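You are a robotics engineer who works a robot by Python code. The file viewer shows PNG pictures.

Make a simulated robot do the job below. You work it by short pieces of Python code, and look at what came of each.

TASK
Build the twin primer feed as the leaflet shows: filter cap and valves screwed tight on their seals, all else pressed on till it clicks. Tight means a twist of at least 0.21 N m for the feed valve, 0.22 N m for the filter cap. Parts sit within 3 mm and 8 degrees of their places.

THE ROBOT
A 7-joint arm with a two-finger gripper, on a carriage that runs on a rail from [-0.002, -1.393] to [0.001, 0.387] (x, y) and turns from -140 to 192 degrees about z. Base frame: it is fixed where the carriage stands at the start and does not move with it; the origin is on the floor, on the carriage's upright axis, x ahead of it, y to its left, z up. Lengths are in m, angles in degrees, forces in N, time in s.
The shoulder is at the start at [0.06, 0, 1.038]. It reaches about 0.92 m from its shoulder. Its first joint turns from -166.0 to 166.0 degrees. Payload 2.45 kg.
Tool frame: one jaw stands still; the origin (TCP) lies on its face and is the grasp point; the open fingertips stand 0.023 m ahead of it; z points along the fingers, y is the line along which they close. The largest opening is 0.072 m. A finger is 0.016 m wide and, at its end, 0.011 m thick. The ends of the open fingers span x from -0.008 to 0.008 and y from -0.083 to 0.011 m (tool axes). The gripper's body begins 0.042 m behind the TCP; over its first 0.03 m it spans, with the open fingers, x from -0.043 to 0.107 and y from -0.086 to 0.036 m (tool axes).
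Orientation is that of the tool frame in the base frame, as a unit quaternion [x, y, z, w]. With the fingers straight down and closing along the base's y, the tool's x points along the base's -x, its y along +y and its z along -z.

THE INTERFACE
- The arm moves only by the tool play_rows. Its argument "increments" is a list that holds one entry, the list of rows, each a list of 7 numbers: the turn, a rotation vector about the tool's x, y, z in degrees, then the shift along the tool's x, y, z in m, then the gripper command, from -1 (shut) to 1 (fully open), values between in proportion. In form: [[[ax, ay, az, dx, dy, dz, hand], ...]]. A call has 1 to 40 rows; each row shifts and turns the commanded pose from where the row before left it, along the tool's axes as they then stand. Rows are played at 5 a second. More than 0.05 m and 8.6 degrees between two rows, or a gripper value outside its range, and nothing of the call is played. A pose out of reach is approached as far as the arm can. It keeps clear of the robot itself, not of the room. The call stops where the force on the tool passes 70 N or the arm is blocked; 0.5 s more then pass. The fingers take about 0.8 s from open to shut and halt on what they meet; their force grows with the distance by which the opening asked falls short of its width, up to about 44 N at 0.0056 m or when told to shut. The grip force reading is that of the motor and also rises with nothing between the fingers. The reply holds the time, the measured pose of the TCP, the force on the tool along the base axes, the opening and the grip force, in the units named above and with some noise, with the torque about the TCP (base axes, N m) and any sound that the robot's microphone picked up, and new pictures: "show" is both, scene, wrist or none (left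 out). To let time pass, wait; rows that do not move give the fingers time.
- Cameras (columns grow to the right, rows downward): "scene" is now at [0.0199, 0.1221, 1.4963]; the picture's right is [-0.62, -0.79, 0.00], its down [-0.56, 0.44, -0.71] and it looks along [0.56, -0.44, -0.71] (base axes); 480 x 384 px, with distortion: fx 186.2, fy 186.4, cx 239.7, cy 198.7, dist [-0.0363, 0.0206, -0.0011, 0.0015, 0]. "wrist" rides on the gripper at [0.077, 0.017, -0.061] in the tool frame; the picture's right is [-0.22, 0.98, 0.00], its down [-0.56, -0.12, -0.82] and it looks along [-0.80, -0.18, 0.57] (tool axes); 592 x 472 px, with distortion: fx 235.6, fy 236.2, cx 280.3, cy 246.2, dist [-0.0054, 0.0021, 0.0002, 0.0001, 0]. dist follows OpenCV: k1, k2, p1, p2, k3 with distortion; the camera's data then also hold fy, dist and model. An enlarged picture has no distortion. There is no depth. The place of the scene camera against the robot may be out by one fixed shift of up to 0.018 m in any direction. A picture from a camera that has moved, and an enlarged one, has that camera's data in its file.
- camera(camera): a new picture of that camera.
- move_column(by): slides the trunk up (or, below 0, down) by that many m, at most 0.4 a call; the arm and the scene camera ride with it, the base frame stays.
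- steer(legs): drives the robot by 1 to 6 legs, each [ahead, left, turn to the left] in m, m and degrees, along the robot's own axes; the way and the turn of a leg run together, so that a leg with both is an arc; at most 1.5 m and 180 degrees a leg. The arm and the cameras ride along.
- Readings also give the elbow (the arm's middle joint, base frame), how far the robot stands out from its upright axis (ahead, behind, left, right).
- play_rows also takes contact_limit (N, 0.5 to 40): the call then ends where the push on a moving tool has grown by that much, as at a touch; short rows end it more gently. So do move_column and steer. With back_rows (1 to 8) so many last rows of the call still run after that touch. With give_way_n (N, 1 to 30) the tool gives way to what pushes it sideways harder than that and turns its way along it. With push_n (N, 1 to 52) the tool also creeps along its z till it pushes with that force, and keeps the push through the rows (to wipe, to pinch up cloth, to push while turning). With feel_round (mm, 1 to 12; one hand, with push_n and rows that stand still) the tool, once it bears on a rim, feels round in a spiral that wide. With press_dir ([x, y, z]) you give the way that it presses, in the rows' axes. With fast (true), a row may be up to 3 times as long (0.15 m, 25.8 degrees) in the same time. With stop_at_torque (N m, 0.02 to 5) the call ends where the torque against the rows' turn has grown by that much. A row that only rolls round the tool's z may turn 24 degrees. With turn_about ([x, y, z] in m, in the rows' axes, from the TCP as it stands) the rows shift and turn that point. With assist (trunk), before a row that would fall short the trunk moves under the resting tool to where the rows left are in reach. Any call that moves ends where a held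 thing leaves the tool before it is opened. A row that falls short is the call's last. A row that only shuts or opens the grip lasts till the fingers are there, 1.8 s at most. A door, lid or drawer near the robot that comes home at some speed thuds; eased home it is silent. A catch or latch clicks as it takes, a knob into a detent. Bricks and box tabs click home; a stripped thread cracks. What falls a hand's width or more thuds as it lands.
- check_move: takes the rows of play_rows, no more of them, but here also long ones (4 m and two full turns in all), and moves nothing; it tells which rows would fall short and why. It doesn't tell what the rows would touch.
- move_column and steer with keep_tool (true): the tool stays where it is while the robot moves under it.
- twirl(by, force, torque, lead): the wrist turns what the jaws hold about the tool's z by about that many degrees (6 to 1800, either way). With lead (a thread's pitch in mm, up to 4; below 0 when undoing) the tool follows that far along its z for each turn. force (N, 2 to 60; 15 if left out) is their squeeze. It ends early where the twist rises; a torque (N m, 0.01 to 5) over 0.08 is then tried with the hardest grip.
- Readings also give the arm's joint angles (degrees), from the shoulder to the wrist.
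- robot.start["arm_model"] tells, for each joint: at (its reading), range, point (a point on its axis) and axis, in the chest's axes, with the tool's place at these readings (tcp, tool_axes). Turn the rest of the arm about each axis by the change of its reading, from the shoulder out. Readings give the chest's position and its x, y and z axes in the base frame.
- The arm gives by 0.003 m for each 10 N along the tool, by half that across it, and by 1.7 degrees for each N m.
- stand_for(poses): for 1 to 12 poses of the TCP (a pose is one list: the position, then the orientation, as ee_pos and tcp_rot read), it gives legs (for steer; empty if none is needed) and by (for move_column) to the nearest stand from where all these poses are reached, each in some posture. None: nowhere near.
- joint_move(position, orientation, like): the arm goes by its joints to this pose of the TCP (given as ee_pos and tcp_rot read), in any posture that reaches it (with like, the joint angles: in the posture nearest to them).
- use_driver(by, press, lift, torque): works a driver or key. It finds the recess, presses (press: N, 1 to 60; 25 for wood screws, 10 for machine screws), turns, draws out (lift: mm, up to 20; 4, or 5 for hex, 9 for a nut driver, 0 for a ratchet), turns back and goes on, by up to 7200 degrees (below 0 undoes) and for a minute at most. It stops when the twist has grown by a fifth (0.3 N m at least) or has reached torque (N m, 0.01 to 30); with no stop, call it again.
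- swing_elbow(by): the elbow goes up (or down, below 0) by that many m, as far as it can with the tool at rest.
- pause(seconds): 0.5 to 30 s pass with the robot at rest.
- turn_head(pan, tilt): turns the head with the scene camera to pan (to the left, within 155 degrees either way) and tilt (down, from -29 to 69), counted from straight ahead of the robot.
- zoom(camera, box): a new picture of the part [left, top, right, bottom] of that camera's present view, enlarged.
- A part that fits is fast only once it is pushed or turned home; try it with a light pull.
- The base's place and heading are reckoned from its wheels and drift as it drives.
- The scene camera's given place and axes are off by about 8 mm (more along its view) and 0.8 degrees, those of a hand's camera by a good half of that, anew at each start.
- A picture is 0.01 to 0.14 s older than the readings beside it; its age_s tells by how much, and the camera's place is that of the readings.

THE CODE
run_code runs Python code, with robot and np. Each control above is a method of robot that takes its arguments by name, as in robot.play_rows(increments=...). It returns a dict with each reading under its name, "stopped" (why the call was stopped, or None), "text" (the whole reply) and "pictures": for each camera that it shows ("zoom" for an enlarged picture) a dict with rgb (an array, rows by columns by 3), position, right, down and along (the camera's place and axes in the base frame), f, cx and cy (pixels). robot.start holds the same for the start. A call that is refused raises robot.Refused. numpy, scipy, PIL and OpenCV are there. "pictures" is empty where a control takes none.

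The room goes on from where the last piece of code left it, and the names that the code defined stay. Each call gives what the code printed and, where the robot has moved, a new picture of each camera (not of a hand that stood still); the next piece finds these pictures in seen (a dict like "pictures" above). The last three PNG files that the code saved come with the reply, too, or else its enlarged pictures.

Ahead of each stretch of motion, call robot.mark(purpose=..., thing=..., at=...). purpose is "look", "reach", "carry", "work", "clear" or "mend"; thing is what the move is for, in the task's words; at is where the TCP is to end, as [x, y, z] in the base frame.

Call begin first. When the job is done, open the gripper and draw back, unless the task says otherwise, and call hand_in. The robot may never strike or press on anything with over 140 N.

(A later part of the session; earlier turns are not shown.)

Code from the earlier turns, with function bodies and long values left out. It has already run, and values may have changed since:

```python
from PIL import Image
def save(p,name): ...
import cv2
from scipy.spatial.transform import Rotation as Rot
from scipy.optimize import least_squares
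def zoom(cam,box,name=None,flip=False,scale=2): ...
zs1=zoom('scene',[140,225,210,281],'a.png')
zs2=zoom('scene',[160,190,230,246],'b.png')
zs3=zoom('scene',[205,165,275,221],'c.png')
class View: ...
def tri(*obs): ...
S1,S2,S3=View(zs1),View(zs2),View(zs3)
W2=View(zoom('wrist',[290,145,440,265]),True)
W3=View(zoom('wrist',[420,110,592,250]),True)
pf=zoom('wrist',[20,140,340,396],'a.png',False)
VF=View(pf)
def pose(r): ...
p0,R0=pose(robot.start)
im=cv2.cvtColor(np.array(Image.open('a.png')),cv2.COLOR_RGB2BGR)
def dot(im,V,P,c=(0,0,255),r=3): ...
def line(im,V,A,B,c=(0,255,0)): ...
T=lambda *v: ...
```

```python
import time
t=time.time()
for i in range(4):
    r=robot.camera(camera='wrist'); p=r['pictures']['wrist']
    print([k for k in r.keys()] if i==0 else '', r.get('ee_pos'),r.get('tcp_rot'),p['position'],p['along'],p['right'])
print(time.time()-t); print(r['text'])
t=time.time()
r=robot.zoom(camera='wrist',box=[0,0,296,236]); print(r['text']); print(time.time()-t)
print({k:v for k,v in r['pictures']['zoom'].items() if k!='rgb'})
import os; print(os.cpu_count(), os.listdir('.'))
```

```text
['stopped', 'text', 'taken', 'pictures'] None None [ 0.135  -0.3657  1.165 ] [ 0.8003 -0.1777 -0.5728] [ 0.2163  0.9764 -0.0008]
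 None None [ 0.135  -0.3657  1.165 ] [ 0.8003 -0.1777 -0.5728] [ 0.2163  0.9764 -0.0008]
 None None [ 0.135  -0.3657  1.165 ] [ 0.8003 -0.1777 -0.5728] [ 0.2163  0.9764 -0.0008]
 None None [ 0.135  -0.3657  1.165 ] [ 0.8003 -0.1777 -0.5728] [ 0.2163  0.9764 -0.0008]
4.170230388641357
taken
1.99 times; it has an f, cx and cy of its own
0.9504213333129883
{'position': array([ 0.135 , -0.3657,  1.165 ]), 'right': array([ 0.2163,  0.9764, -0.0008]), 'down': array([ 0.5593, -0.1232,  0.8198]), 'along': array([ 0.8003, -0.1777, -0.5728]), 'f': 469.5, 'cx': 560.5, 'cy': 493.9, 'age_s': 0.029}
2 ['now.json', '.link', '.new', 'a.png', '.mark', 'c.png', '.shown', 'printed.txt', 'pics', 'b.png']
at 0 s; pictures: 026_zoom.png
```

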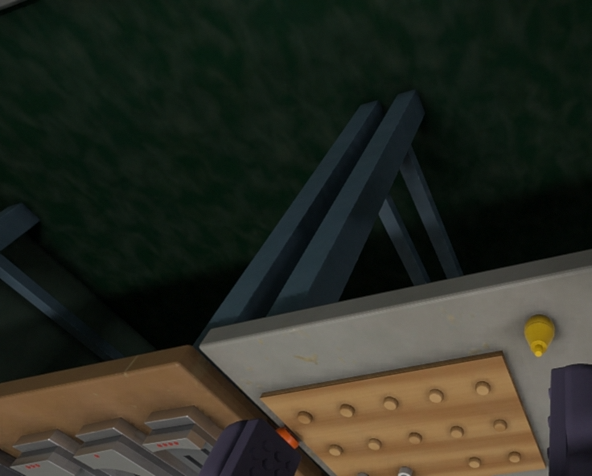

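```python
import pickle
from scipy.interpolate import CubicSpline, PchipInterpolator
from scipy.spatial.transform import Slerp
ST={'r':robot.start,'hand':1.0}
LOG=[]
def upd(r,verbose=True):
    if 'ee_pos' in r: ST['r']=r
    LOG.append({k:v for k,v in r.items() if k!='pictures'})
    if verbose: brief(r)
    return r
def brief(r):
    p,R=pose(r)
    base=['stopped','text','pictures','time_s','ee_pos','tcp_rot','wrist_force','torque','finger_gap','grasp_force','joint angles','elbow','trunk travel left (down, up)','robot x, y, heading','stands out','chest position','chest axes','head pan, tilt']
    print(f"t={r['time_s']} p={p} yaw={yaw_of(R):.2f} z={R[:,2]} F={r['wrist_force']} T={r['torque']} gap={r['finger_gap']} gf={r['grasp_force']} stop={r['stopped']} q={r['joint angles']}",{k:v for k,v in r.items() if k not in base})
RD=np.diag([-1.,1,-1])
def Rz(a): return Rot.from_euler('z',a,degrees=True).as_matrix()
def Ryaw(a): return Rz(a)@RD
def yaw_of(R): return np.degrees(np.arctan2(-R[1,0],-R[0,0]))
def hand_of(g): return float(np.clip(2*g/0.072-1,-1,1))
def cur(): return pose(ST['r'])
def rows_from(p,R,poses):
    rows=[]
    for P,Q,h in poses:
        rv=Rot.from_matrix(R.T@Q).as_rotvec(degrees=True); d=R.T@(P-p)
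        rows.append([*map(float,rv),*map(float,d),float(h)]); p,R=P,Q
    return rows
def plan(wps,v=0.04,w=7.5,start=None,blend=0.03,nmin=2,h0=None):
    # wps: list of (pos,R,hand or None); rounded corners, eased speed
    p,R=start if start is not None else cur(); h=ST['hand'] if h0 is None else h0
    P=[p];Q=[R];Hh=[h]
    for a in wps:
        P.append(np.array(a[0],float));Q.append(Q[-1] if a[1] is None else a[1]);Hh.append(Hh[-1] if len(a)<3 or a[2] is None else a[2])
    P=np.array(P);Hh=np.array(Hh)
    seg=[max(np.linalg.norm(P[i+1]-P[i]),np.degrees(Rot.from_matrix(Q[i].T@Q[i+1]).magnitude())/w*v,1e-5) for i in range(len(P)-1)]
    s=np.r_[0,np.cumsum(seg)]; sl=Slerp(s,Rot.from_matrix(Q))
    def pos(u):
        x=np.array([np.interp(u,s,P[:,k]) for k in range(3)])
        for i in range(1,len(P)-1):
            b=min(blend,seg[i-1]*.5,seg[i]*.5)
            if abs(u-s[i])<b:
                t=(u-s[i]+b)/(2*b); A=P[i]+(P[i-1]-P[i])*b/seg[i-1]; C=P[i]+(P[i+1]-P[i])*b/seg[i]
                x=(1-t)**2*A+2*t*(1-t)*P[i]+t*t*C
        return x
    n=nmin
    while True:
        wt=np.minimum(np.minimum(np.arange(1,n+1)/2.5,(np.arange(n,0,-1)-.3)/3),1); st=wt/wt.sum()*s[-1]
        if st.max()<=v: break
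        n+=1
    us=np.minimum(np.cumsum(st),s[-1])
    poses=[(pos(u),sl(u).as_matrix(),np.interp(u,s,Hh)) for u in us]
    return rows_from(p,R,poses)
def play(rows,verbose=True,**kw):
    for i in range(0,len(rows),40):
        r=robot.play_rows(increments=[rows[i:i+40]],**kw); ST['hand']=rows[i:i+40][-1][6]
        upd(r,verbose)
        if r['stopped']: break
    return r
def go(wps,v=0.04,w=7.5,blend=0.03,nmin=2,**kw): return play(plan(wps,v,w,blend=blend,nmin=nmin),**kw)
SN={}
sift=cv2.SIFT_create(nfeatures=1500,contrastThreshold=0.012)
def snap(name,rowsn=2):
    tiles=[]
    for j in range(rowsn):
        for i in range(3):
            tiles.append(zoom('wrist',[i*197,j*157,i*197+197,j*157+157]))
    # mosaic in one pinhole camera, 3x
    f=235.6*3;cx=280.3*3+1;cy=246.2*3+1;W=1776;H=157*3*rowsn
    M=np.zeros((H,W,3),np.float32);Wt=np.zeros((H,W),np.float32)
    for t in tiles:
        k=f/t['f'];A=np.array([[k,0,cx-k*t['cx']],[0,k,cy-k*t['cy']]])
        M+=cv2.warpAffine(t['rgb'].astype(np.float32),A,(W,H),flags=cv2.INTER_LINEAR)
        Wt+=cv2.warpAffine(np.ones(t['rgb'].shape[:2],np.float32),A,(W,H),flags=cv2.INTER_LINEAR)
    img=(M/np.maximum(Wt,1e-3)[...,None]).clip(0,255).astype(np.uint8)
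    img=cv2.inpaint(img,(Wt<0.05).astype(np.uint8),2,cv2.INPAINT_TELEA)
    p=dict(rgb=img,f=f,cx=cx,cy=cy,**{k:tiles[0][k] for k in('position','right','down','along')})
    SN[name]=dict(p=p,r={k:v for k,v in ST['r'].items() if k!='pictures'})
    return p
p=snap('s0',3); Image.fromarray(p['rgb']).save('a.png')
rows=plan([([0.42,-0.27,1.03],Ryaw(0),hand_of(0.056))])
print(len(rows)); print(robot.check_move(increments=[rows])['text'])
rows=plan([([0.42,-0.27,1.03],Ryaw(0)),([0.654,-0.02,0.9],Ryaw(0)),([0.654,-0.02,0.83],Ryaw(0))])
print(robot.check_move(increments=[rows])['text'])
```

```text
9
every row is in reach
every row is in reach
at 0 s; pictures: scene, wrist, a.png
```

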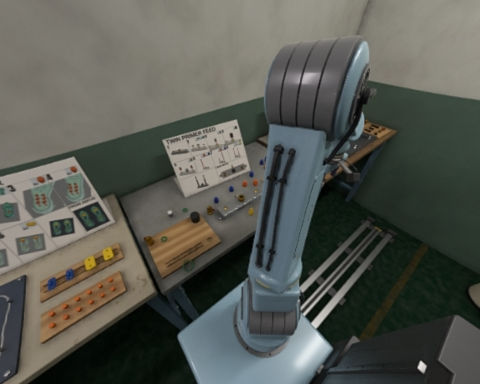

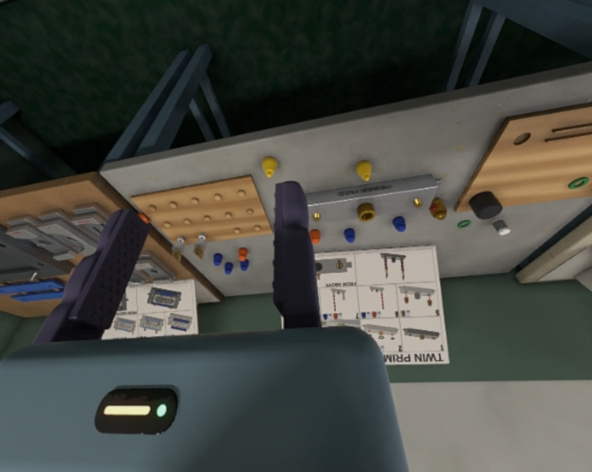

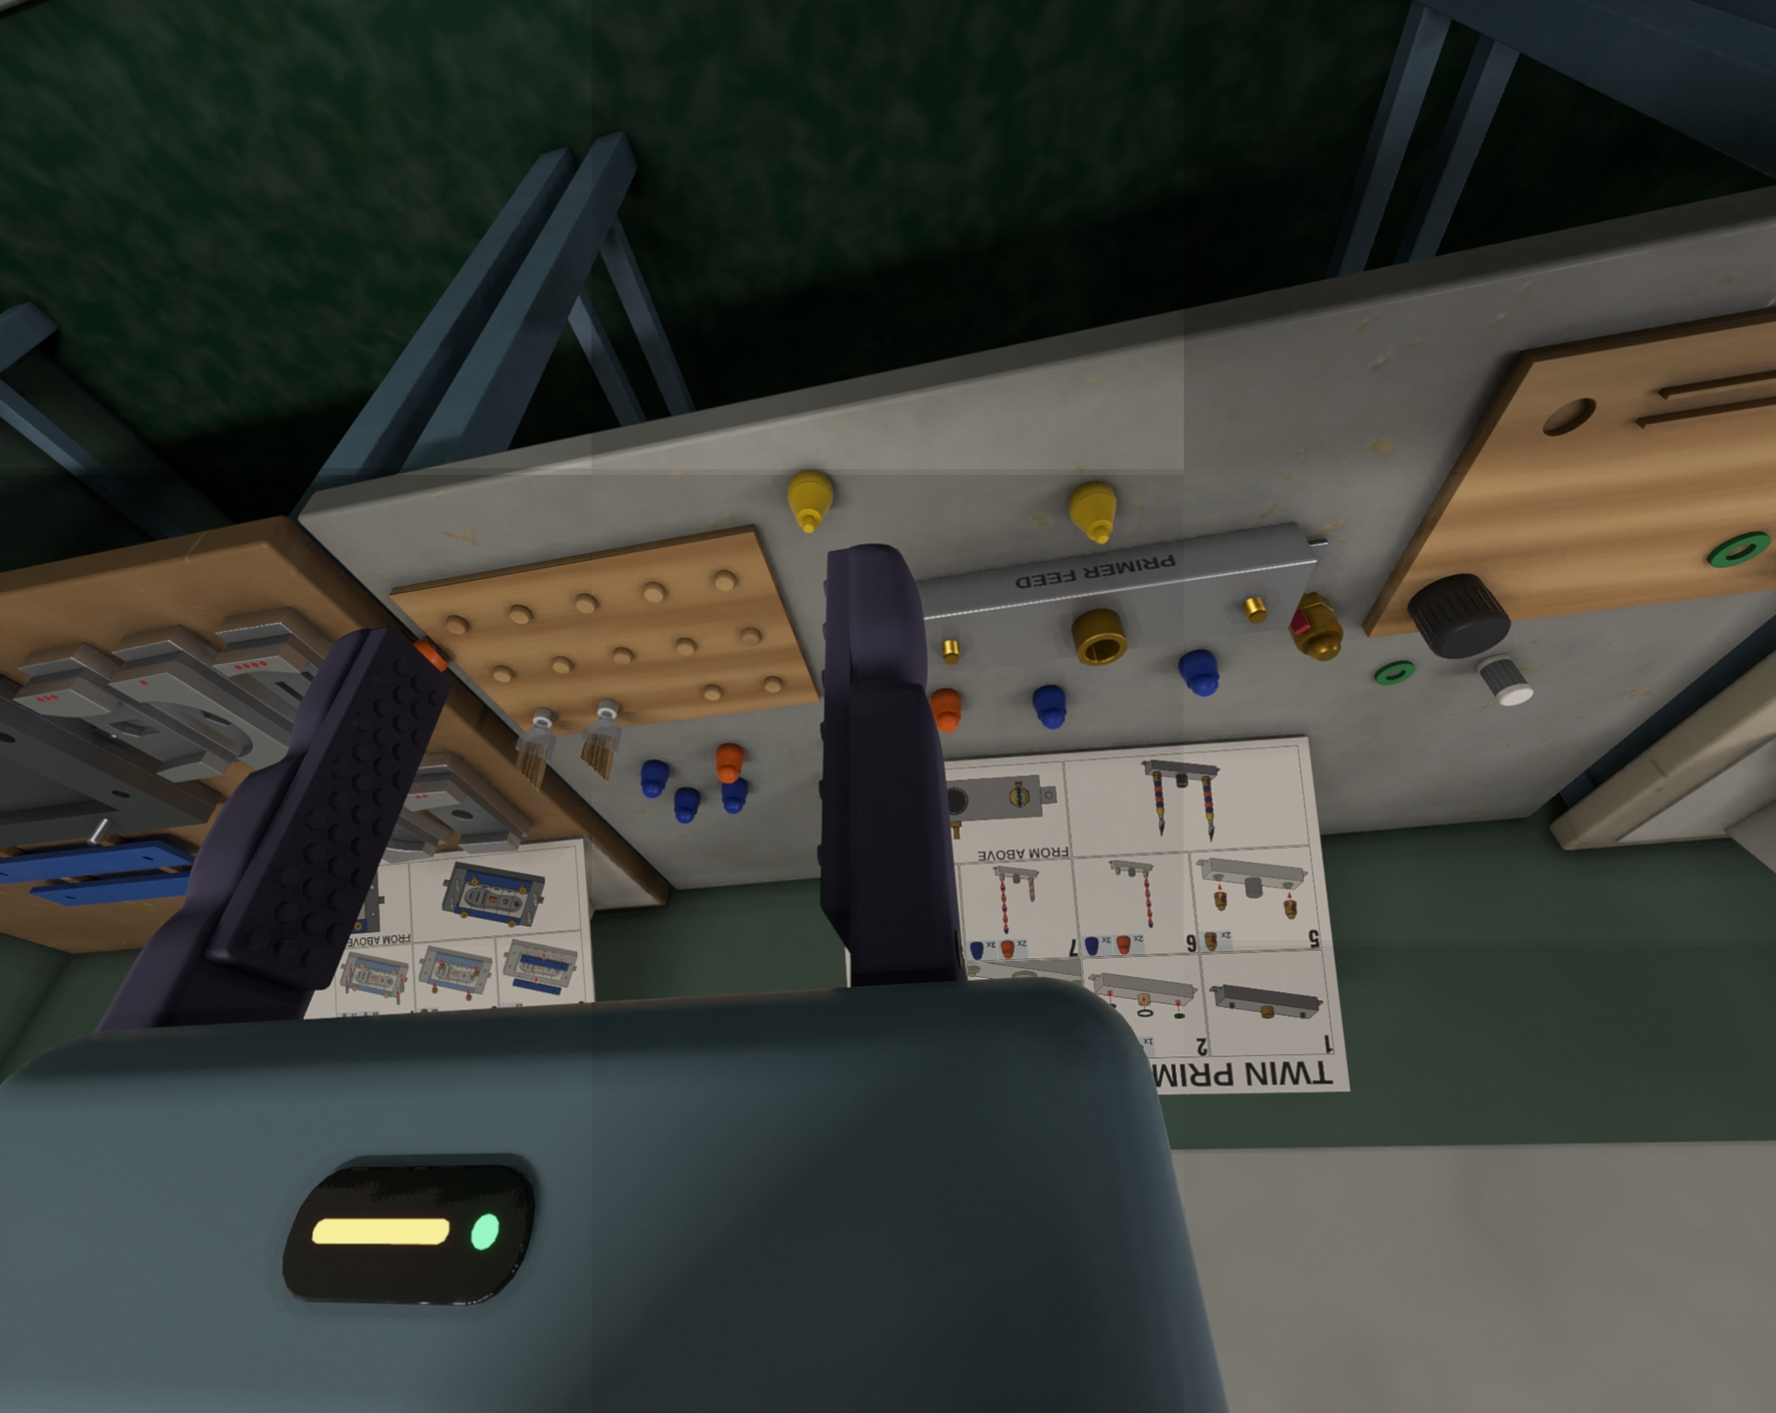

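```python
robot.mark(purpose='reach',thing='small seal on the bench',at=[0.654,-0.022,0.832])
go([([0.42,-0.23,1.0],Ryaw(0),hand_of(0.056))])
p=snap('s1',2); Image.fromarray(p['rgb'][::-1,::-1]).save('a.png')
p_,R_=cur(); V=View(p,scale=1); print(R_.T@(V.o-p_)); print(R_.T@V.R)
```

```text
t=2.4 p=[ 0.4201 -0.2308  0.9977] yaw=-0.12 z=[-0.006 -0.004 -1.   ] F=[0.4, -0.9, -0.1] T=[0.01, -0.02, -0.02] gap=0.0562 gf=0.0 stop=None q=[13.9, 23.3, -23.2, 117.3, 0.2, 48.9, -57.9] {"joints allow a turn about the tool's z of": [350.0, -170.0]}
[ 0.0767  0.0178 -0.0634]
[[-0.216  -0.5595 -0.8002]
 [ 0.9764 -0.1248 -0.1763]
 [-0.0012 -0.8194  0.5732]]
at 2 s; pictures: scene, wrist, a.png
```

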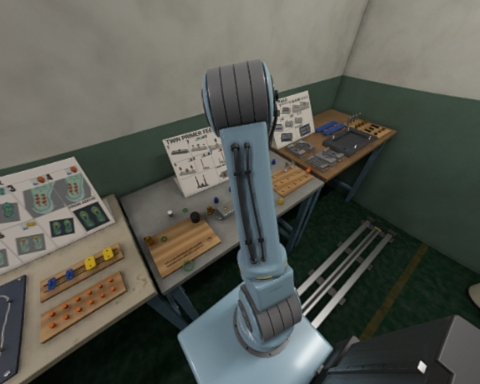

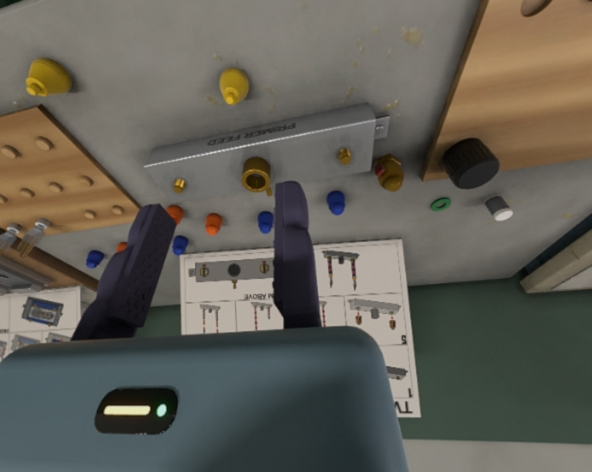

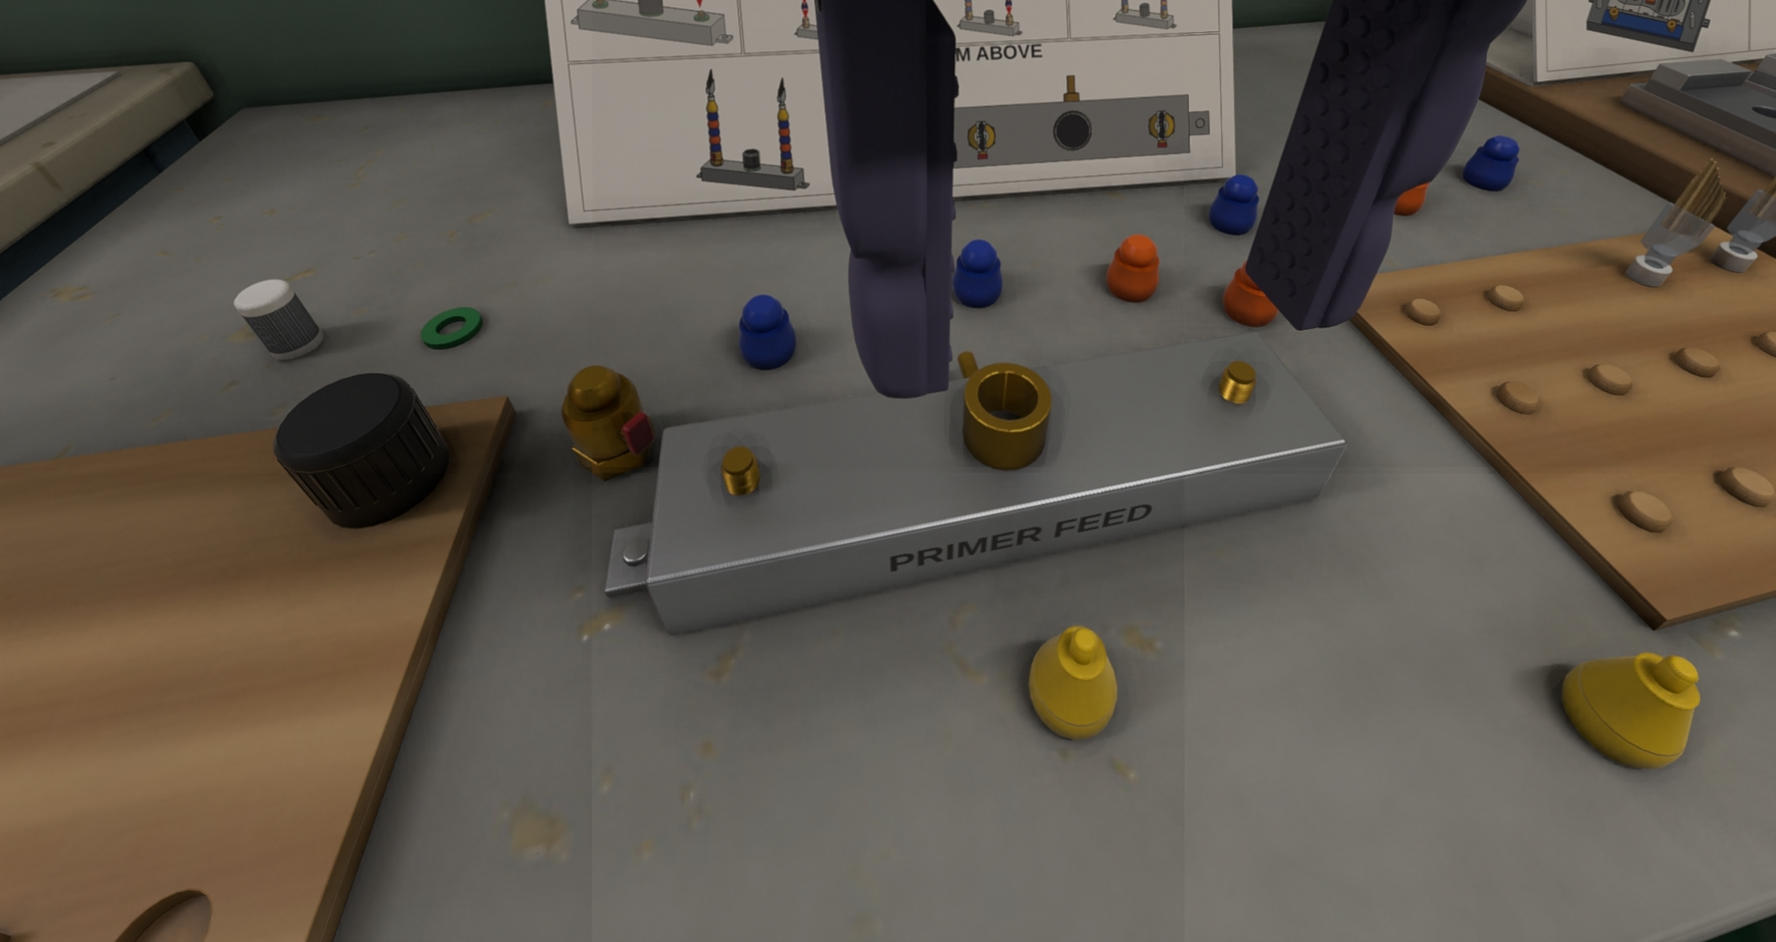

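```python
print(ST['r']['text'])
for p in (seen['wrist'],SN['s1']['p'],robot.camera(camera='wrist')['pictures']['wrist']):
    print(p['position'],p['along'],p['right'],p.get('age_s'))
AM=robot.start['arm_model']
def fk(q,chest):
    P=np.array(AM['tcp']);R=np.array(AM['tool_axes']).T
    for i in range(6,-1,-1):
        a=np.array(AM['axis'][i]);a/=np.linalg.norm(a);c=np.array(AM['point'][i]);Q=Rot.from_rotvec(a*np.radians(q[i]-AM['at'][i])).as_matrix()
        P=c+Q@(P-c);R=Q@R
    return P+np.array(chest),R
print(fk(ST['r']['joint angles'],ST['r']['chest position']))
p=SN['s0']['p'];V0=View(p,scale=1); V1=View(SN['s1']['p'],scale=1)
Rt0=np.array(AM['tool_axes']).T
print(Rt0.T@V0.R, Rt0.T@(V0.o-np.array(AM['tcp'])-robot.start['chest position']))
```

```text
time_s: 2.4
ee_pos: [0.4201, -0.2308, 0.9977]
tcp_rot: [0.001, 1.0, -0.002, -0.003]
wrist_force: [0.4, -0.9, -0.1]
torque: [0.01, -0.02, -0.02]
finger_gap: 0.0562
grasp_force: 0.0
joint angles: [13.9, 23.3, -23.2, 117.3, 0.2, 48.9, -57.9]
elbow: [0.244, -0.0633, 1.3967]
joints allow a turn about the tool's z of: [350.0, -170.0]
trunk travel left (down, up): [-0.521, 0.069]
robot x, y, heading: [0.0013, -0.0027, 0.0]
stands out: [0.485, 0.228, 0.597, 1.603]
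chest position: [0.0004, -0.0006, 1.0387]
chest axes: [[1.0, 0.0, -0.0001], [0.0, 1.0, 0.0], [0.0001, 0.0, 1.0]]
head pan, tilt: [-38.0, 45.0]
[ 0.3438 -0.2126  1.0615] [ 0.7964 -0.1803 -0.5774] [ 0.2179  0.9759 -0.004 ] 0.024
[ 0.3438 -0.2126  1.0615] [ 0.7964 -0.1803 -0.5774] [ 0.2179  0.9759 -0.004 ] None
[ 0.3438 -0.2126  1.0615] [ 0.7964 -0.1803 -0.5774] [ 0.2179  0.9759 -0.004 ] 0.024
(array([ 0.4205, -0.2299,  0.9996]), array([[-1.    ,  0.001 , -0.0053],
       [ 0.001 ,  1.    , -0.0026],
       [ 0.0053, -0.0026, -1.    ]]))
[[-0.2164 -0.5595 -0.8001]
 [ 0.9763 -0.1239 -0.1773]
 [ 0.0001 -0.8195  0.573 ]] [ 0.0773  0.0166 -0.0613]
at 2 s; pictures: none, as the robot has not moved
```

```python
def orth(R):
    u,_,vt=np.linalg.svd(R); return u@vt
pk,Rk=fk(ST['r']['joint angles'],ST['r']['chest position'])
print(Rk.T@V1.R,Rk.T@(V1.o-pk))
RC=orth(Rt0.T@V0.R); TC=np.array([0.0772,0.0167,-0.0614])
def toolpose(p):
    R=orth(np.stack([p['right'],p['down'],p['along']],1))@RC.T
    return np.array(p['position'])-R@TC,R
def refresh():
    p=robot.camera(camera='wrist')['pictures']['wrist']; ST['pose']=toolpose(p); ST['cam']=p; return ST['pose']
def cur(): return ST['pose']
def upd(r,verbose=True):
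    if 'ee_pos' in r: ST['r']=r
    if 'wrist' in r.get('pictures',{}): ST['cam']=r['pictures']['wrist']; ST['pose']=toolpose(ST['cam'])
    else: refresh()
    LOG.append(dict({k:v for k,v in r.items() if k!='pictures'},pose=ST['pose']))
    if verbose: brief(r)
    return r
def brief(r):
    p,R=cur()
    base=['stopped','text','pictures','time_s','ee_pos','tcp_rot','wrist_force','torque','finger_gap','grasp_force','joint angles','elbow','trunk travel left (down, up)','robot x, y, heading','stands out','chest position','chest axes','head pan, tilt',"joints allow a turn about the tool's z of"]
    print(f"t={r['time_s']} p={p} (ee {r['ee_pos']}) yaw={yaw_of(R):.2f} z={R[:,2]} F={r['wrist_force']} T={r['torque']} gap={r['finger_gap']} gf={r['grasp_force']} stop={r['stopped']} q={r['joint angles']}",{k:v for k,v in r.items() if k not in base})
print(refresh())
print(tri((V0,1394,671),(V1,1775-452,941-326)))
go([([0.56,-0.11,0.94],Ryaw(0),hand_of(0.044))])
p=snap('s2',2); Image.fromarray(p['rgb'][::-1,::-1]).save('a.png')
print(fk(ST['r']['joint angles'],ST['r']['chest position']))
```

```text
[[-0.217  -0.56   -0.7996]
 [ 0.9762 -0.1243 -0.1779]
 [ 0.0003 -0.8191  0.5736]] [ 0.077   0.0171 -0.0616]
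(array([ 0.4206, -0.2296,  0.9997]), array([[-1.    ,  0.0017, -0.006 ],
       [ 0.0017,  1.    , -0.0027],
       [ 0.006 , -0.0027, -1.    ]]))
(array([ 0.6609, -0.0227,  0.7898]), array([0.0001, 0.0001]))
t=4.3 p=[ 0.5606 -0.1101  0.9404] (ee [0.5604, -0.11, 0.9409]) yaw=-0.20 z=[ 0.0025 -0.0002 -1.    ] F=[-0.8, 0.2, -0.4] T=[-0.03, -0.02, -0.01] gap=0.0449 gf=0.0 stop=None q=[-1.7, 37.8, -20.1, 103.0, 5.5, 49.1, -40.9] {}
(array([ 0.5605, -0.1105,  0.9413]), array([[-1.    ,  0.0028,  0.0042],
       [ 0.0028,  1.    , -0.0001],
       [-0.0042, -0.    , -1.    ]]))
at 4 s; pictures: scene, wrist, a.png
```

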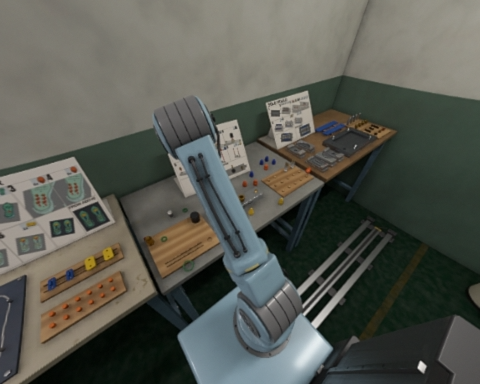

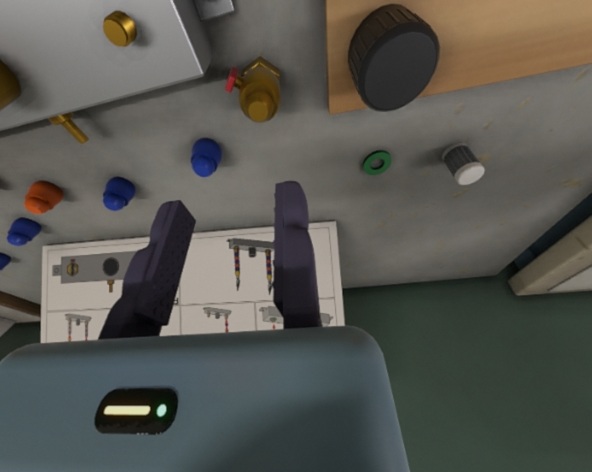

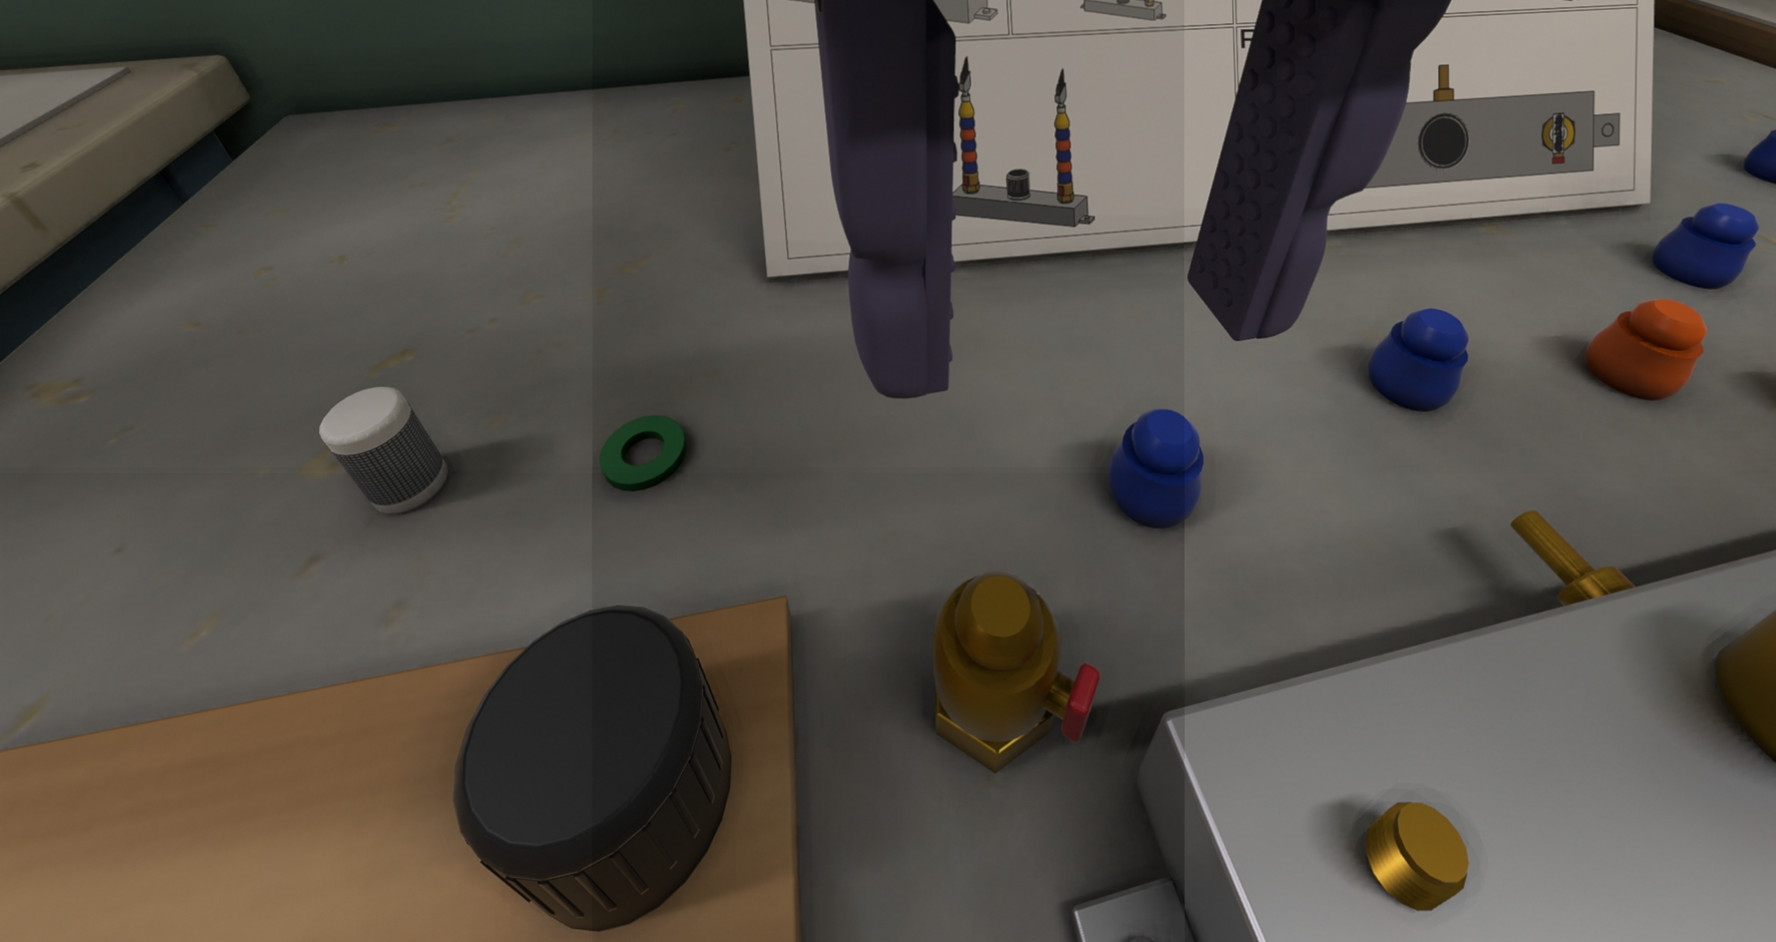

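```python
clahe=cv2.createCLAHE(2.0,(8,6))
def gripmask(gap):
    m=np.ones((942,1776),np.uint8)*255
    cv2.fillPoly(m,[np.array([(805,530),(915,530),(945,680),(985,942),(805,942)])],0)
    # moving finger
    V=View(dict(rgb=np.zeros((942,1776,3)),position=TC,right=RC[:,0],down=RC[:,1],along=RC[:,2],f=235.6*3,cx=280.3*3+1,cy=246.2*3+1),scale=1)
    pts=np.array([[x,y,z] for x in(-.013,.013) for y in(-gap+.002,-gap-.024) for z in(.027,-.04)])
    cv2.fillConvexPoly(m,cv2.convexHull(V.proj(pts).astype(np.int32)),0)
    return m
sift=cv2.SIFT_create(nfeatures=6000,contrastThreshold=0.015)
def feats(n):
    s=SN[n]
    if 'kp' not in s:
        g=cv2.cvtColor(s['p']['rgb'][:942],cv2.COLOR_RGB2GRAY); g=cv2.GaussianBlur(g,(0,0),0.7)
        k,d=sift.detectAndCompute(g,gripmask(s['r']['finger_gap'])); s['kp']=np.array([x.pt for x in k])-0.25; s['de']=d
    return s['kp'],s['de']
def camR(p): return orth(np.stack([p['right'],p['down'],p['along']],1))
def dirs(p,uv): 
    d=np.c_[(uv[:,0]-p['cx'])/p['f'],(uv[:,1]-p['cy'])/p['f'],np.ones(len(uv))]; return d/np.linalg.norm(d,axis=1)[:,None]
def epi(pa,pb,da,db,x):
    dR=Rot.from_rotvec(x[:3]).as_matrix()
    Ra,Rb=camR(pa),camR(pb); oa=pa['position']+Ra@x[3:6]; ob=pb['position']+Rb@x[3:6]
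    A=da@(Ra@dR).T;B=db@(Rb@dR).T;t=ob-oa;t=t/np.linalg.norm(t)
    na=np.cross(t,A);nb=np.cross(t,B)
    e=np.sum(na*B,1); return e/np.sqrt(np.sum(na**2,1)+np.sum(nb**2,1))*700
MT={}
def match(a,b,thr=12):
    ka,da=feats(a);kb,db=feats(b)
    m=cv2.BFMatcher().knnMatch(da,db,k=2); m=[x for x,y in m if x.distance<0.75*y.distance]
    A=dirs(SN[a]['p'],ka[[x.queryIdx for x in m]]);B=dirs(SN[b]['p'],kb[[x.trainIdx for x in m]])
    e=epi(SN[a]['p'],SN[b]['p'],A,B,XC); ok=abs(e)<thr
    MT[(a,b)]=(A[ok],B[ok]); print(a,b,len(m),ok.sum(),np.median(e[ok]),np.std(e[ok]))
XC=np.zeros(6)
for a,b in(('s0','s1'),('s1','s2'),('s0','s2')): match(a,b)
def res(x): return np.concatenate([epi(SN[a]['p'],SN[b]['p'],*MT[(a,b)],x) for a,b in MT]+[x[:3]/0.008*.5,x[3:]/0.003*.5])
s=least_squares(res,np.zeros(6),loss='soft_l1',f_scale=0.4,x_scale=0.001); print(np.degrees(s.x[:3]),s.x[3:],np.median(abs(s.fun)))
for k in MT:
    e=epi(SN[k[0]]['p'],SN[k[1]]['p'],*MT[k],s.x); print(k,np.median(e),np.median(abs(e)))
J=s.jac; print(np.degrees(np.sqrt(np.diag(np.linalg.inv(J.T@J)))[:3])*0.5)
```

```text
s0 s1 229 157 0.05547993266388626 2.792622202540293
s1 s2 170 127 0.7177103462445804 4.543199395398292
s0 s2 187 67 0.6179368742067369 3.719049984928447
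[-0.9762  0.1287 -1.0819] [0.0005 0.0003 0.001 ] 0.3534542850677108
('s0', 's1') -0.0032758179486292276 0.2686154525012546
('s1', 's2') 0.044153730087557644 0.4740920317948757
('s0', 's2') -0.01655301077153312 0.531461845292606
[0.2    0.033  0.1918]
at 4 s; pictures: none, as the robot has not moved
```

```python
def crop(n,box,k=4,gain=1.0):
    a=SN[n]['p']['rgb'][box[1]:box[3],box[0]:box[2]].astype(np.float32)*gain
    return cv2.resize(a.clip(0,255).astype(np.uint8),None,fx=k,fy=k,interpolation=cv2.INTER_CUBIC)
Image.fromarray(np.hstack([crop('s0',(330,610,470,750),4,2.2),crop('s1',(410,590,550,730),4,2.2),crop('s2',(470,580,610,720),4,2.2)])).save('a.png')
Image.fromarray(crop('s2',(790,520,990,942),3,2.2)).save('b.png')
Image.fromarray(crop('s0',(190,610,470,1010),3,2.5)).save('c.png')
```

```text
at 4 s; pictures: a.png, b.png, c.png
```

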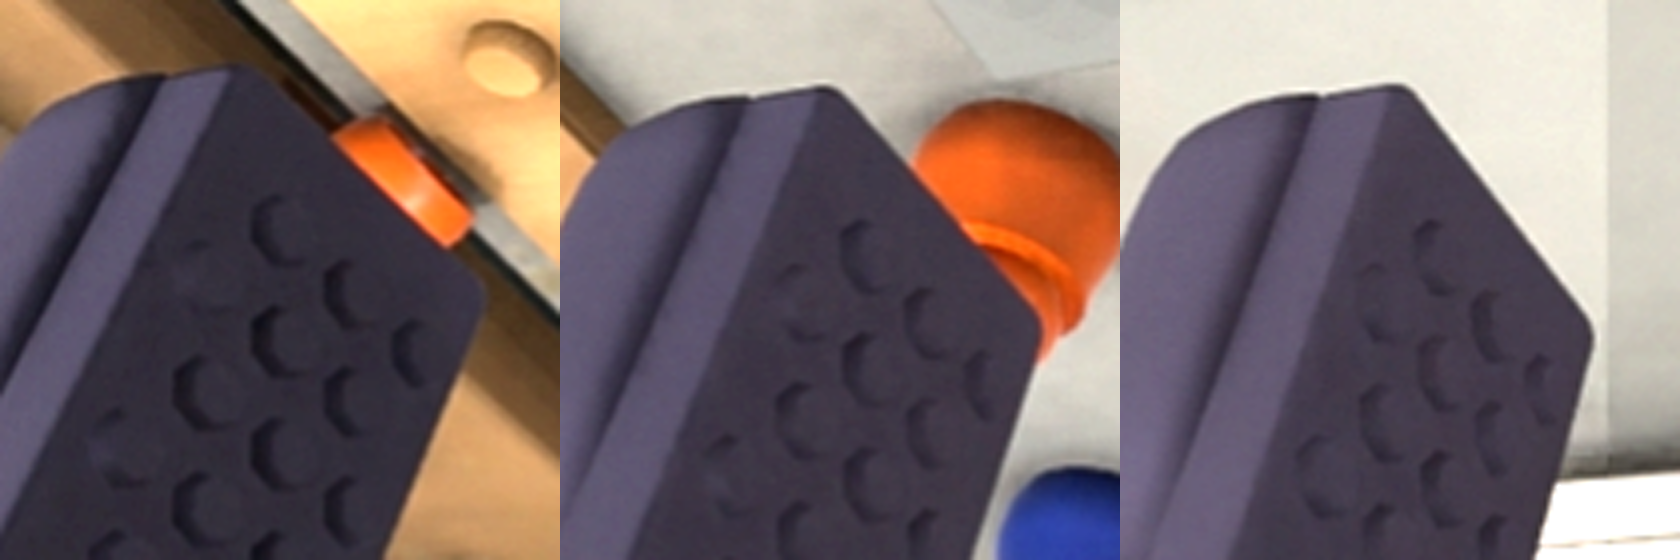

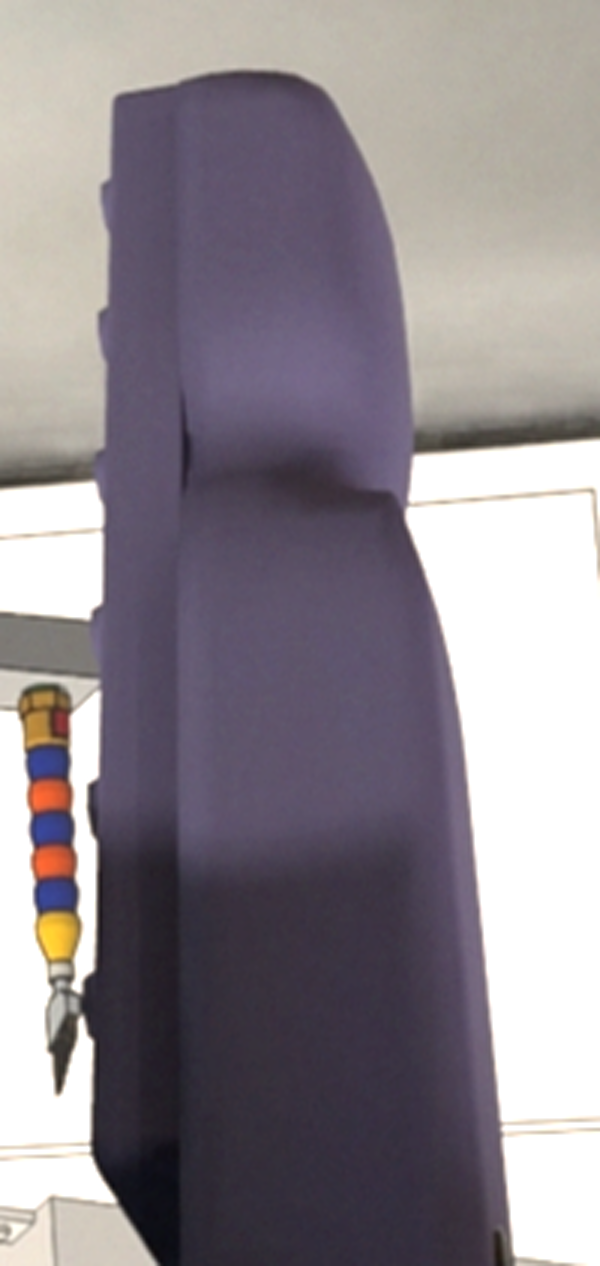

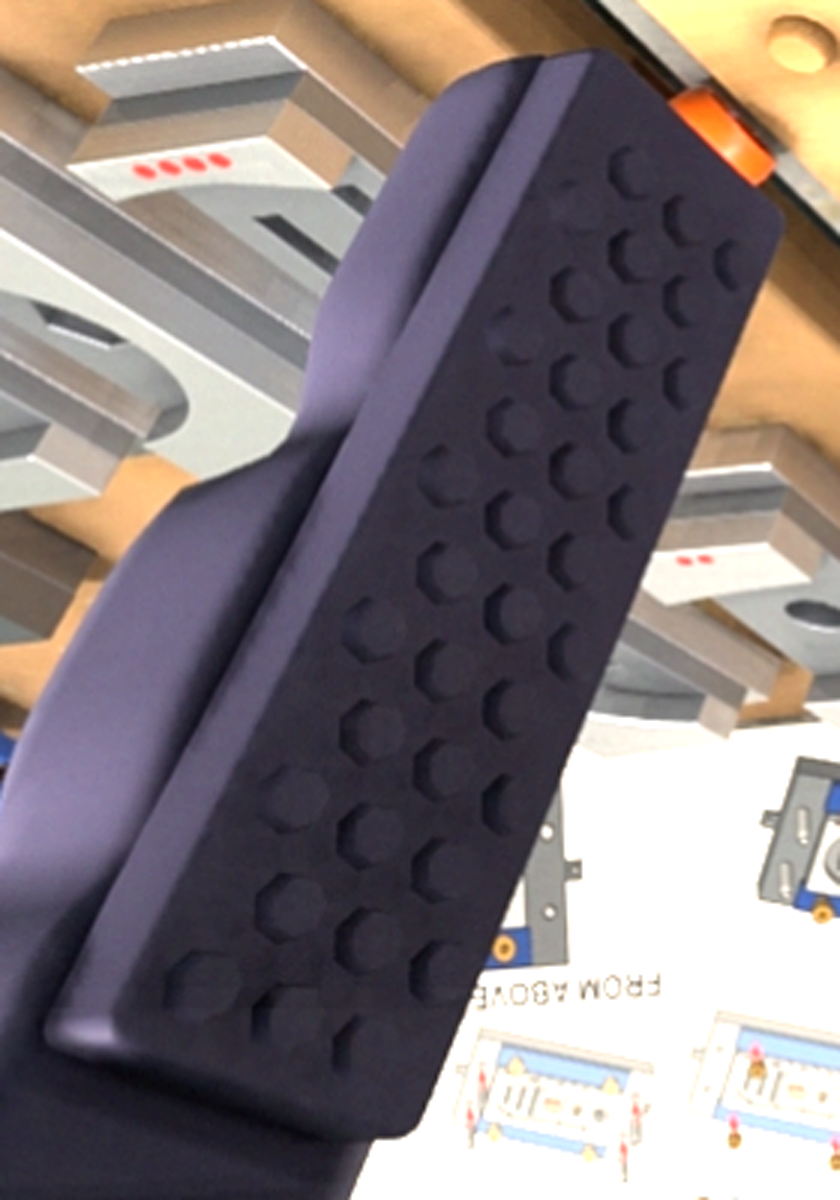

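```python
FO={'s0':[(389.6,624.6),(452.1,680.9),(371.4,628.4)],'s1':[(476.6,610.1),(530.4,669.1),(457.4,613.6)],'s2':[(539.6,599.6),(588.9,661.6),(519.4,603.1)]}
FX=[(827.7,550.7),(849.7,547.4)]
F3,CX3,CY3=235.6*3,280.3*3+1,246.2*3+1
def pj_tool(P,x):
    R=RC@Rot.from_rotvec(x[:3]).as_matrix(); o=TC+RC@x[3:6]; c=(np.atleast_2d(P)-o)@R
    return np.c_[c[:,0]/c[:,2]*F3+CX3,c[:,1]/c[:,2]*F3+CY3]
def resF(y):
    x=y[:6];xn,yn,zn,w,g1,g2,off=y[6:13];out=[]
    for n,g in(('s0',0.072),('s1',g1),('s2',g2)):
        out.append((pj_tool([[w,-g-off,.023],[-w,-g-off,.023],[xn,-g-yn,zn]],x)-FO[n]).ravel()/0.7)
    out.append((pj_tool([[w,off,.023],[xn,yn,zn]],x)-FX).ravel()/0.7)
    out.append(np.array([(w-.008)/.0004,(g1-.056)/.0005,(g2-.0445)/.0005,(xn-.008)/.001,off/.0005]))
    return np.concatenate(out)
y0=np.r_[np.zeros(6),.008,.003,.023,.008,.056,.044,0]
s1_=least_squares(lambda y:np.r_[resF(y),y[:3]/.008,y[3:6]/.004],y0,x_scale=.001); print(np.degrees(s1_.x[:3]),RC@s1_.x[3:6],s1_.x[6:],np.round(s1_.fun,1))
s2_=least_squares(lambda y:np.r_[resF(y),res(y[:6])[:-6]*1.0,y[:3]/.008,y[3:6]/.004],s1_.x,x_scale=.001,loss='soft_l1'); print(np.degrees(s2_.x[:3]),RC@s2_.x[3:6],s2_.x[6:],np.round(resF(s2_.x),1))
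```

```text
[-0.7004 -0.0752 -0.3248] [-0.0027  0.0012  0.0043] [0.0077 0.004  0.0227 0.0076 0.056  0.0449 0.0007] [ 0.9 -0.2 -1.   1.1  0.  -0.3  0.1 -0.3  0.5  1.  -0.4  0.2  0.2 -0.6 -0.6 -0.6  0.4  0.1 -0.2 -0.2  0.   0.1 -1.1  0.1  0.8 -0.3  1.3 -1.5 -0.2 -0.7  0.4
 -0.5  1.1]
[-0.2396  0.1508 -0.3764] [-0.003   0.0008  0.0034] [0.0077 0.004  0.0227 0.0076 0.0561 0.0449 0.0007] [ 1.1 -0.5 -1.5  1.5 -0.1 -0.6  0.3 -0.6  0.1  1.5 -0.4 -0.   0.4 -0.7 -1.1 -0.1  0.4  0.  -0.1  0.1  0.1  0.5 -1.1  0.1  0.9 -0.3  1.3]
at 4 s; pictures: none, as the robot has not moved
```

```python
XC=s2_.x[:6].copy()
def CV(p,flip=False,scale=1):
    if isinstance(p,str): p=SN[p]['p']
    V=View(p,flip,scale); V.o=V.o+V.R@XC[3:6]; V.R=V.R@Rot.from_rotvec(XC[:3]).as_matrix(); return V
def TV(p,flip=False,scale=1):
    # view in tool frame
    if isinstance(p,str): p=SN[p]['p']
    V=View(p,flip,scale); V.o=TC+RC@XC[3:6]; V.R=RC@Rot.from_rotvec(XC[:3]).as_matrix(); return V
def zoom_at(P,size,cam='wrist',k=None):
    # enlarged picture round the world point P, showing about size metres
    base=ST['cam']; V=CV(base); q=V.proj(P)[0]; d=(np.array(P)-V.o)@V.R[:,2]
    w=max(size/d*235.6,592/6) if k is None else 592/k; h=w*472/592
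    l=np.clip(q[0]-w/2,0,592-w);t=np.clip(q[1]-h/2,0,472-h)
    return zoom('wrist',[l,t,l+w,t+h])
def circ(c,r,n=48,ax=None):
    a=np.linspace(0,2*np.pi,n,endpoint=False)
    P=np.c_[np.cos(a),np.sin(a),np.zeros(n)]*r
    if ax is not None:
        ax=np.array(ax)/np.linalg.norm(ax); v=np.cross([0,0,1.],ax); s=np.linalg.norm(v)
        if s>1e-9: P=Rot.from_rotvec(v/s*np.arctan2(s,ax[2])).apply(P)
    return P+c
def show(p,curves=(),name='a.png',scale=2,flip=True,gain=1.0,V=None,box=None,ret=False):
    if isinstance(p,str): p=SN[p]['p']
    V=V or CV(p); a=p['rgb']
    x0,y0=0,0
    if box is not None:
        x0,y0=int(max(box[0],0)),int(max(box[1],0)); a=a[y0:int(box[3]),x0:int(box[2])]
    im=cv2.resize((a.astype(np.float32)*gain).clip(0,255).astype(np.uint8),None,fx=scale,fy=scale,interpolation=cv2.INTER_CUBIC)
    cols=[(255,0,0),(0,255,255),(255,0,255),(255,255,0),(255,255,255),(0,255,0)]
    for i,C in enumerate(curves):
        q=(V.proj(C)-[x0,y0]+.5)*scale-.5
        for u in q:
            if np.all(np.abs(u)<1e4): cv2.circle(im,(int(round(u[0]*8)),int(round(u[1]*8))),9 if len(q)>3 else 24,cols[i%6],-1,cv2.LINE_AA,3)
    if flip: im=im[::-1,::-1]
    if ret: return im
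    Image.fromarray(im).save(name)
def F(n,u,v): return (CV(n),1775-u,941-v)
print('ring',tri((CV('s0'),1394,671),F('s1',452,326),F('s2',643,450)))
print('studL',tri((CV('s0'),1257,613),F('s1',738,459),F('s2',1427,842)))
print('studR',tri((CV('s0'),951,656),F('s1',1240,372)))
print('boss',tri((CV('s0'),1102,648),F('s1',1008,396)))
print('leaflet corner',tri((CV('s0'),1307,737),F('s1',569,224),F('s2',768,277)))
print('manif top corner back',tri(F('s1',664,430),F('s2',1168,716)))
print('manif top corner front',tri((CV('s0'),1316,560),F('s1',648,580)))
print('manif bot corner front',tri((CV('s0'),1295,523),F('s1',669,633)))
print('board corner',tri((CV('s0'),1370,637),F('s1',507,397),F('s2',786,597)))
print('filter top',tri((CV('s0'),1515,695),F('s1',263,294),F('s2',361,412)))
print('cap top',tri(F('s1',341,412),F('s2',574,728)))
print('valve top',tri(F('s1',592,378),F('s2',999,606)))
print('blue1 top',tri(F('s1',762,305),F('s2',1166,429)))
Pr=tri((CV('s0'),1394,671),F('s1',452,326),F('s2',643,450))[0]
zr=zoom_at(Pr,0.05); show(zr,[circ(Pr,.012),circ(Pr,.006)])
```

```text
ring (array([ 0.6489, -0.0302,  0.7977]), array([0.001 , 0.0011, 0.0004]))
studL (array([ 0.504 , -0.1798,  0.845 ]), array([0.0014, 0.0014, 0.0005]))
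studR (array([ 0.5043, -0.3704,  0.845 ]), array([0.0008, 0.0008]))
boss (array([ 0.5042, -0.275 ,  0.8552]), array([0.0005, 0.0005]))
leaflet corner (array([ 0.7217, -0.0737,  0.8038]), array([0.0004, 0.0004, 0.0001]))
manif top corner back (array([ 0.5322, -0.1506,  0.8347]), array([0.0002, 0.0002]))
manif top corner front (array([ 0.4767, -0.1499,  0.8319]), array([0., 0.]))
manif bot corner front (array([ 0.4764, -0.1499,  0.7977]), array([0.0004, 0.0004]))
board corner (array([ 0.5839, -0.0755,  0.8107]), array([0.0004, 0.0002, 0.0003]))
filter top (array([0.6573, 0.044 , 0.8266]), array([0.0004, 0.0006, 0.0002]))
cap top (array([ 0.5484, -0.0427,  0.8522]), array([0.0008, 0.0008]))
valve top (array([ 0.5565, -0.1228,  0.8421]), array([0.0003, 0.0003]))
blue1 top (array([ 0.5998, -0.1869,  0.8284]), array([0.0003, 0.0003]))
at 4 s; pictures: a.png
```

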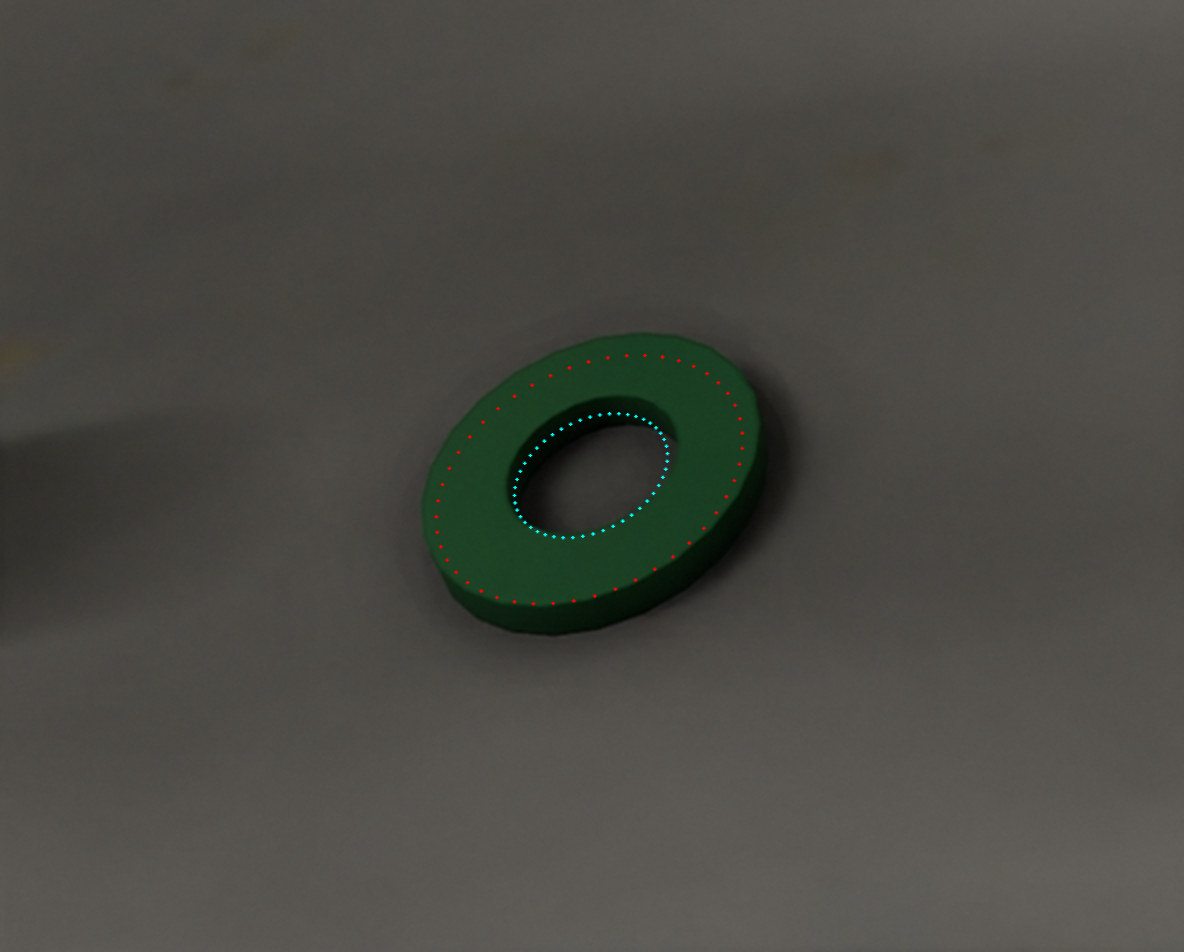

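```python
robot.mark(purpose='reach',thing='small seal on the bench',at=[0.649,-0.015,0.823])
go([([0.645,-0.02,0.895],Ryaw(0),hand_of(0.036)),([0.649,-0.015,0.85],Ryaw(0),hand_of(0.036))])
p=snap('s3',2); Image.fromarray(p['rgb'][::-1,::-1]).save('a.png')
```

```text
t=6.1 p=[ 0.6499 -0.0154  0.8483] (ee [0.6496, -0.0151, 0.8502]) yaw=0.18 z=[ 0.     -0.0019 -1.    ] F=[0.1, 0.4, 0.3] T=[0.0, -0.03, 0.04] gap=0.0365 gf=0.1 stop=None q=[-9.0, 54.5, -17.3, 85.9, 7.7, 49.8, -30.2] {}
at 6 s; pictures: scene, wrist, a.png
```

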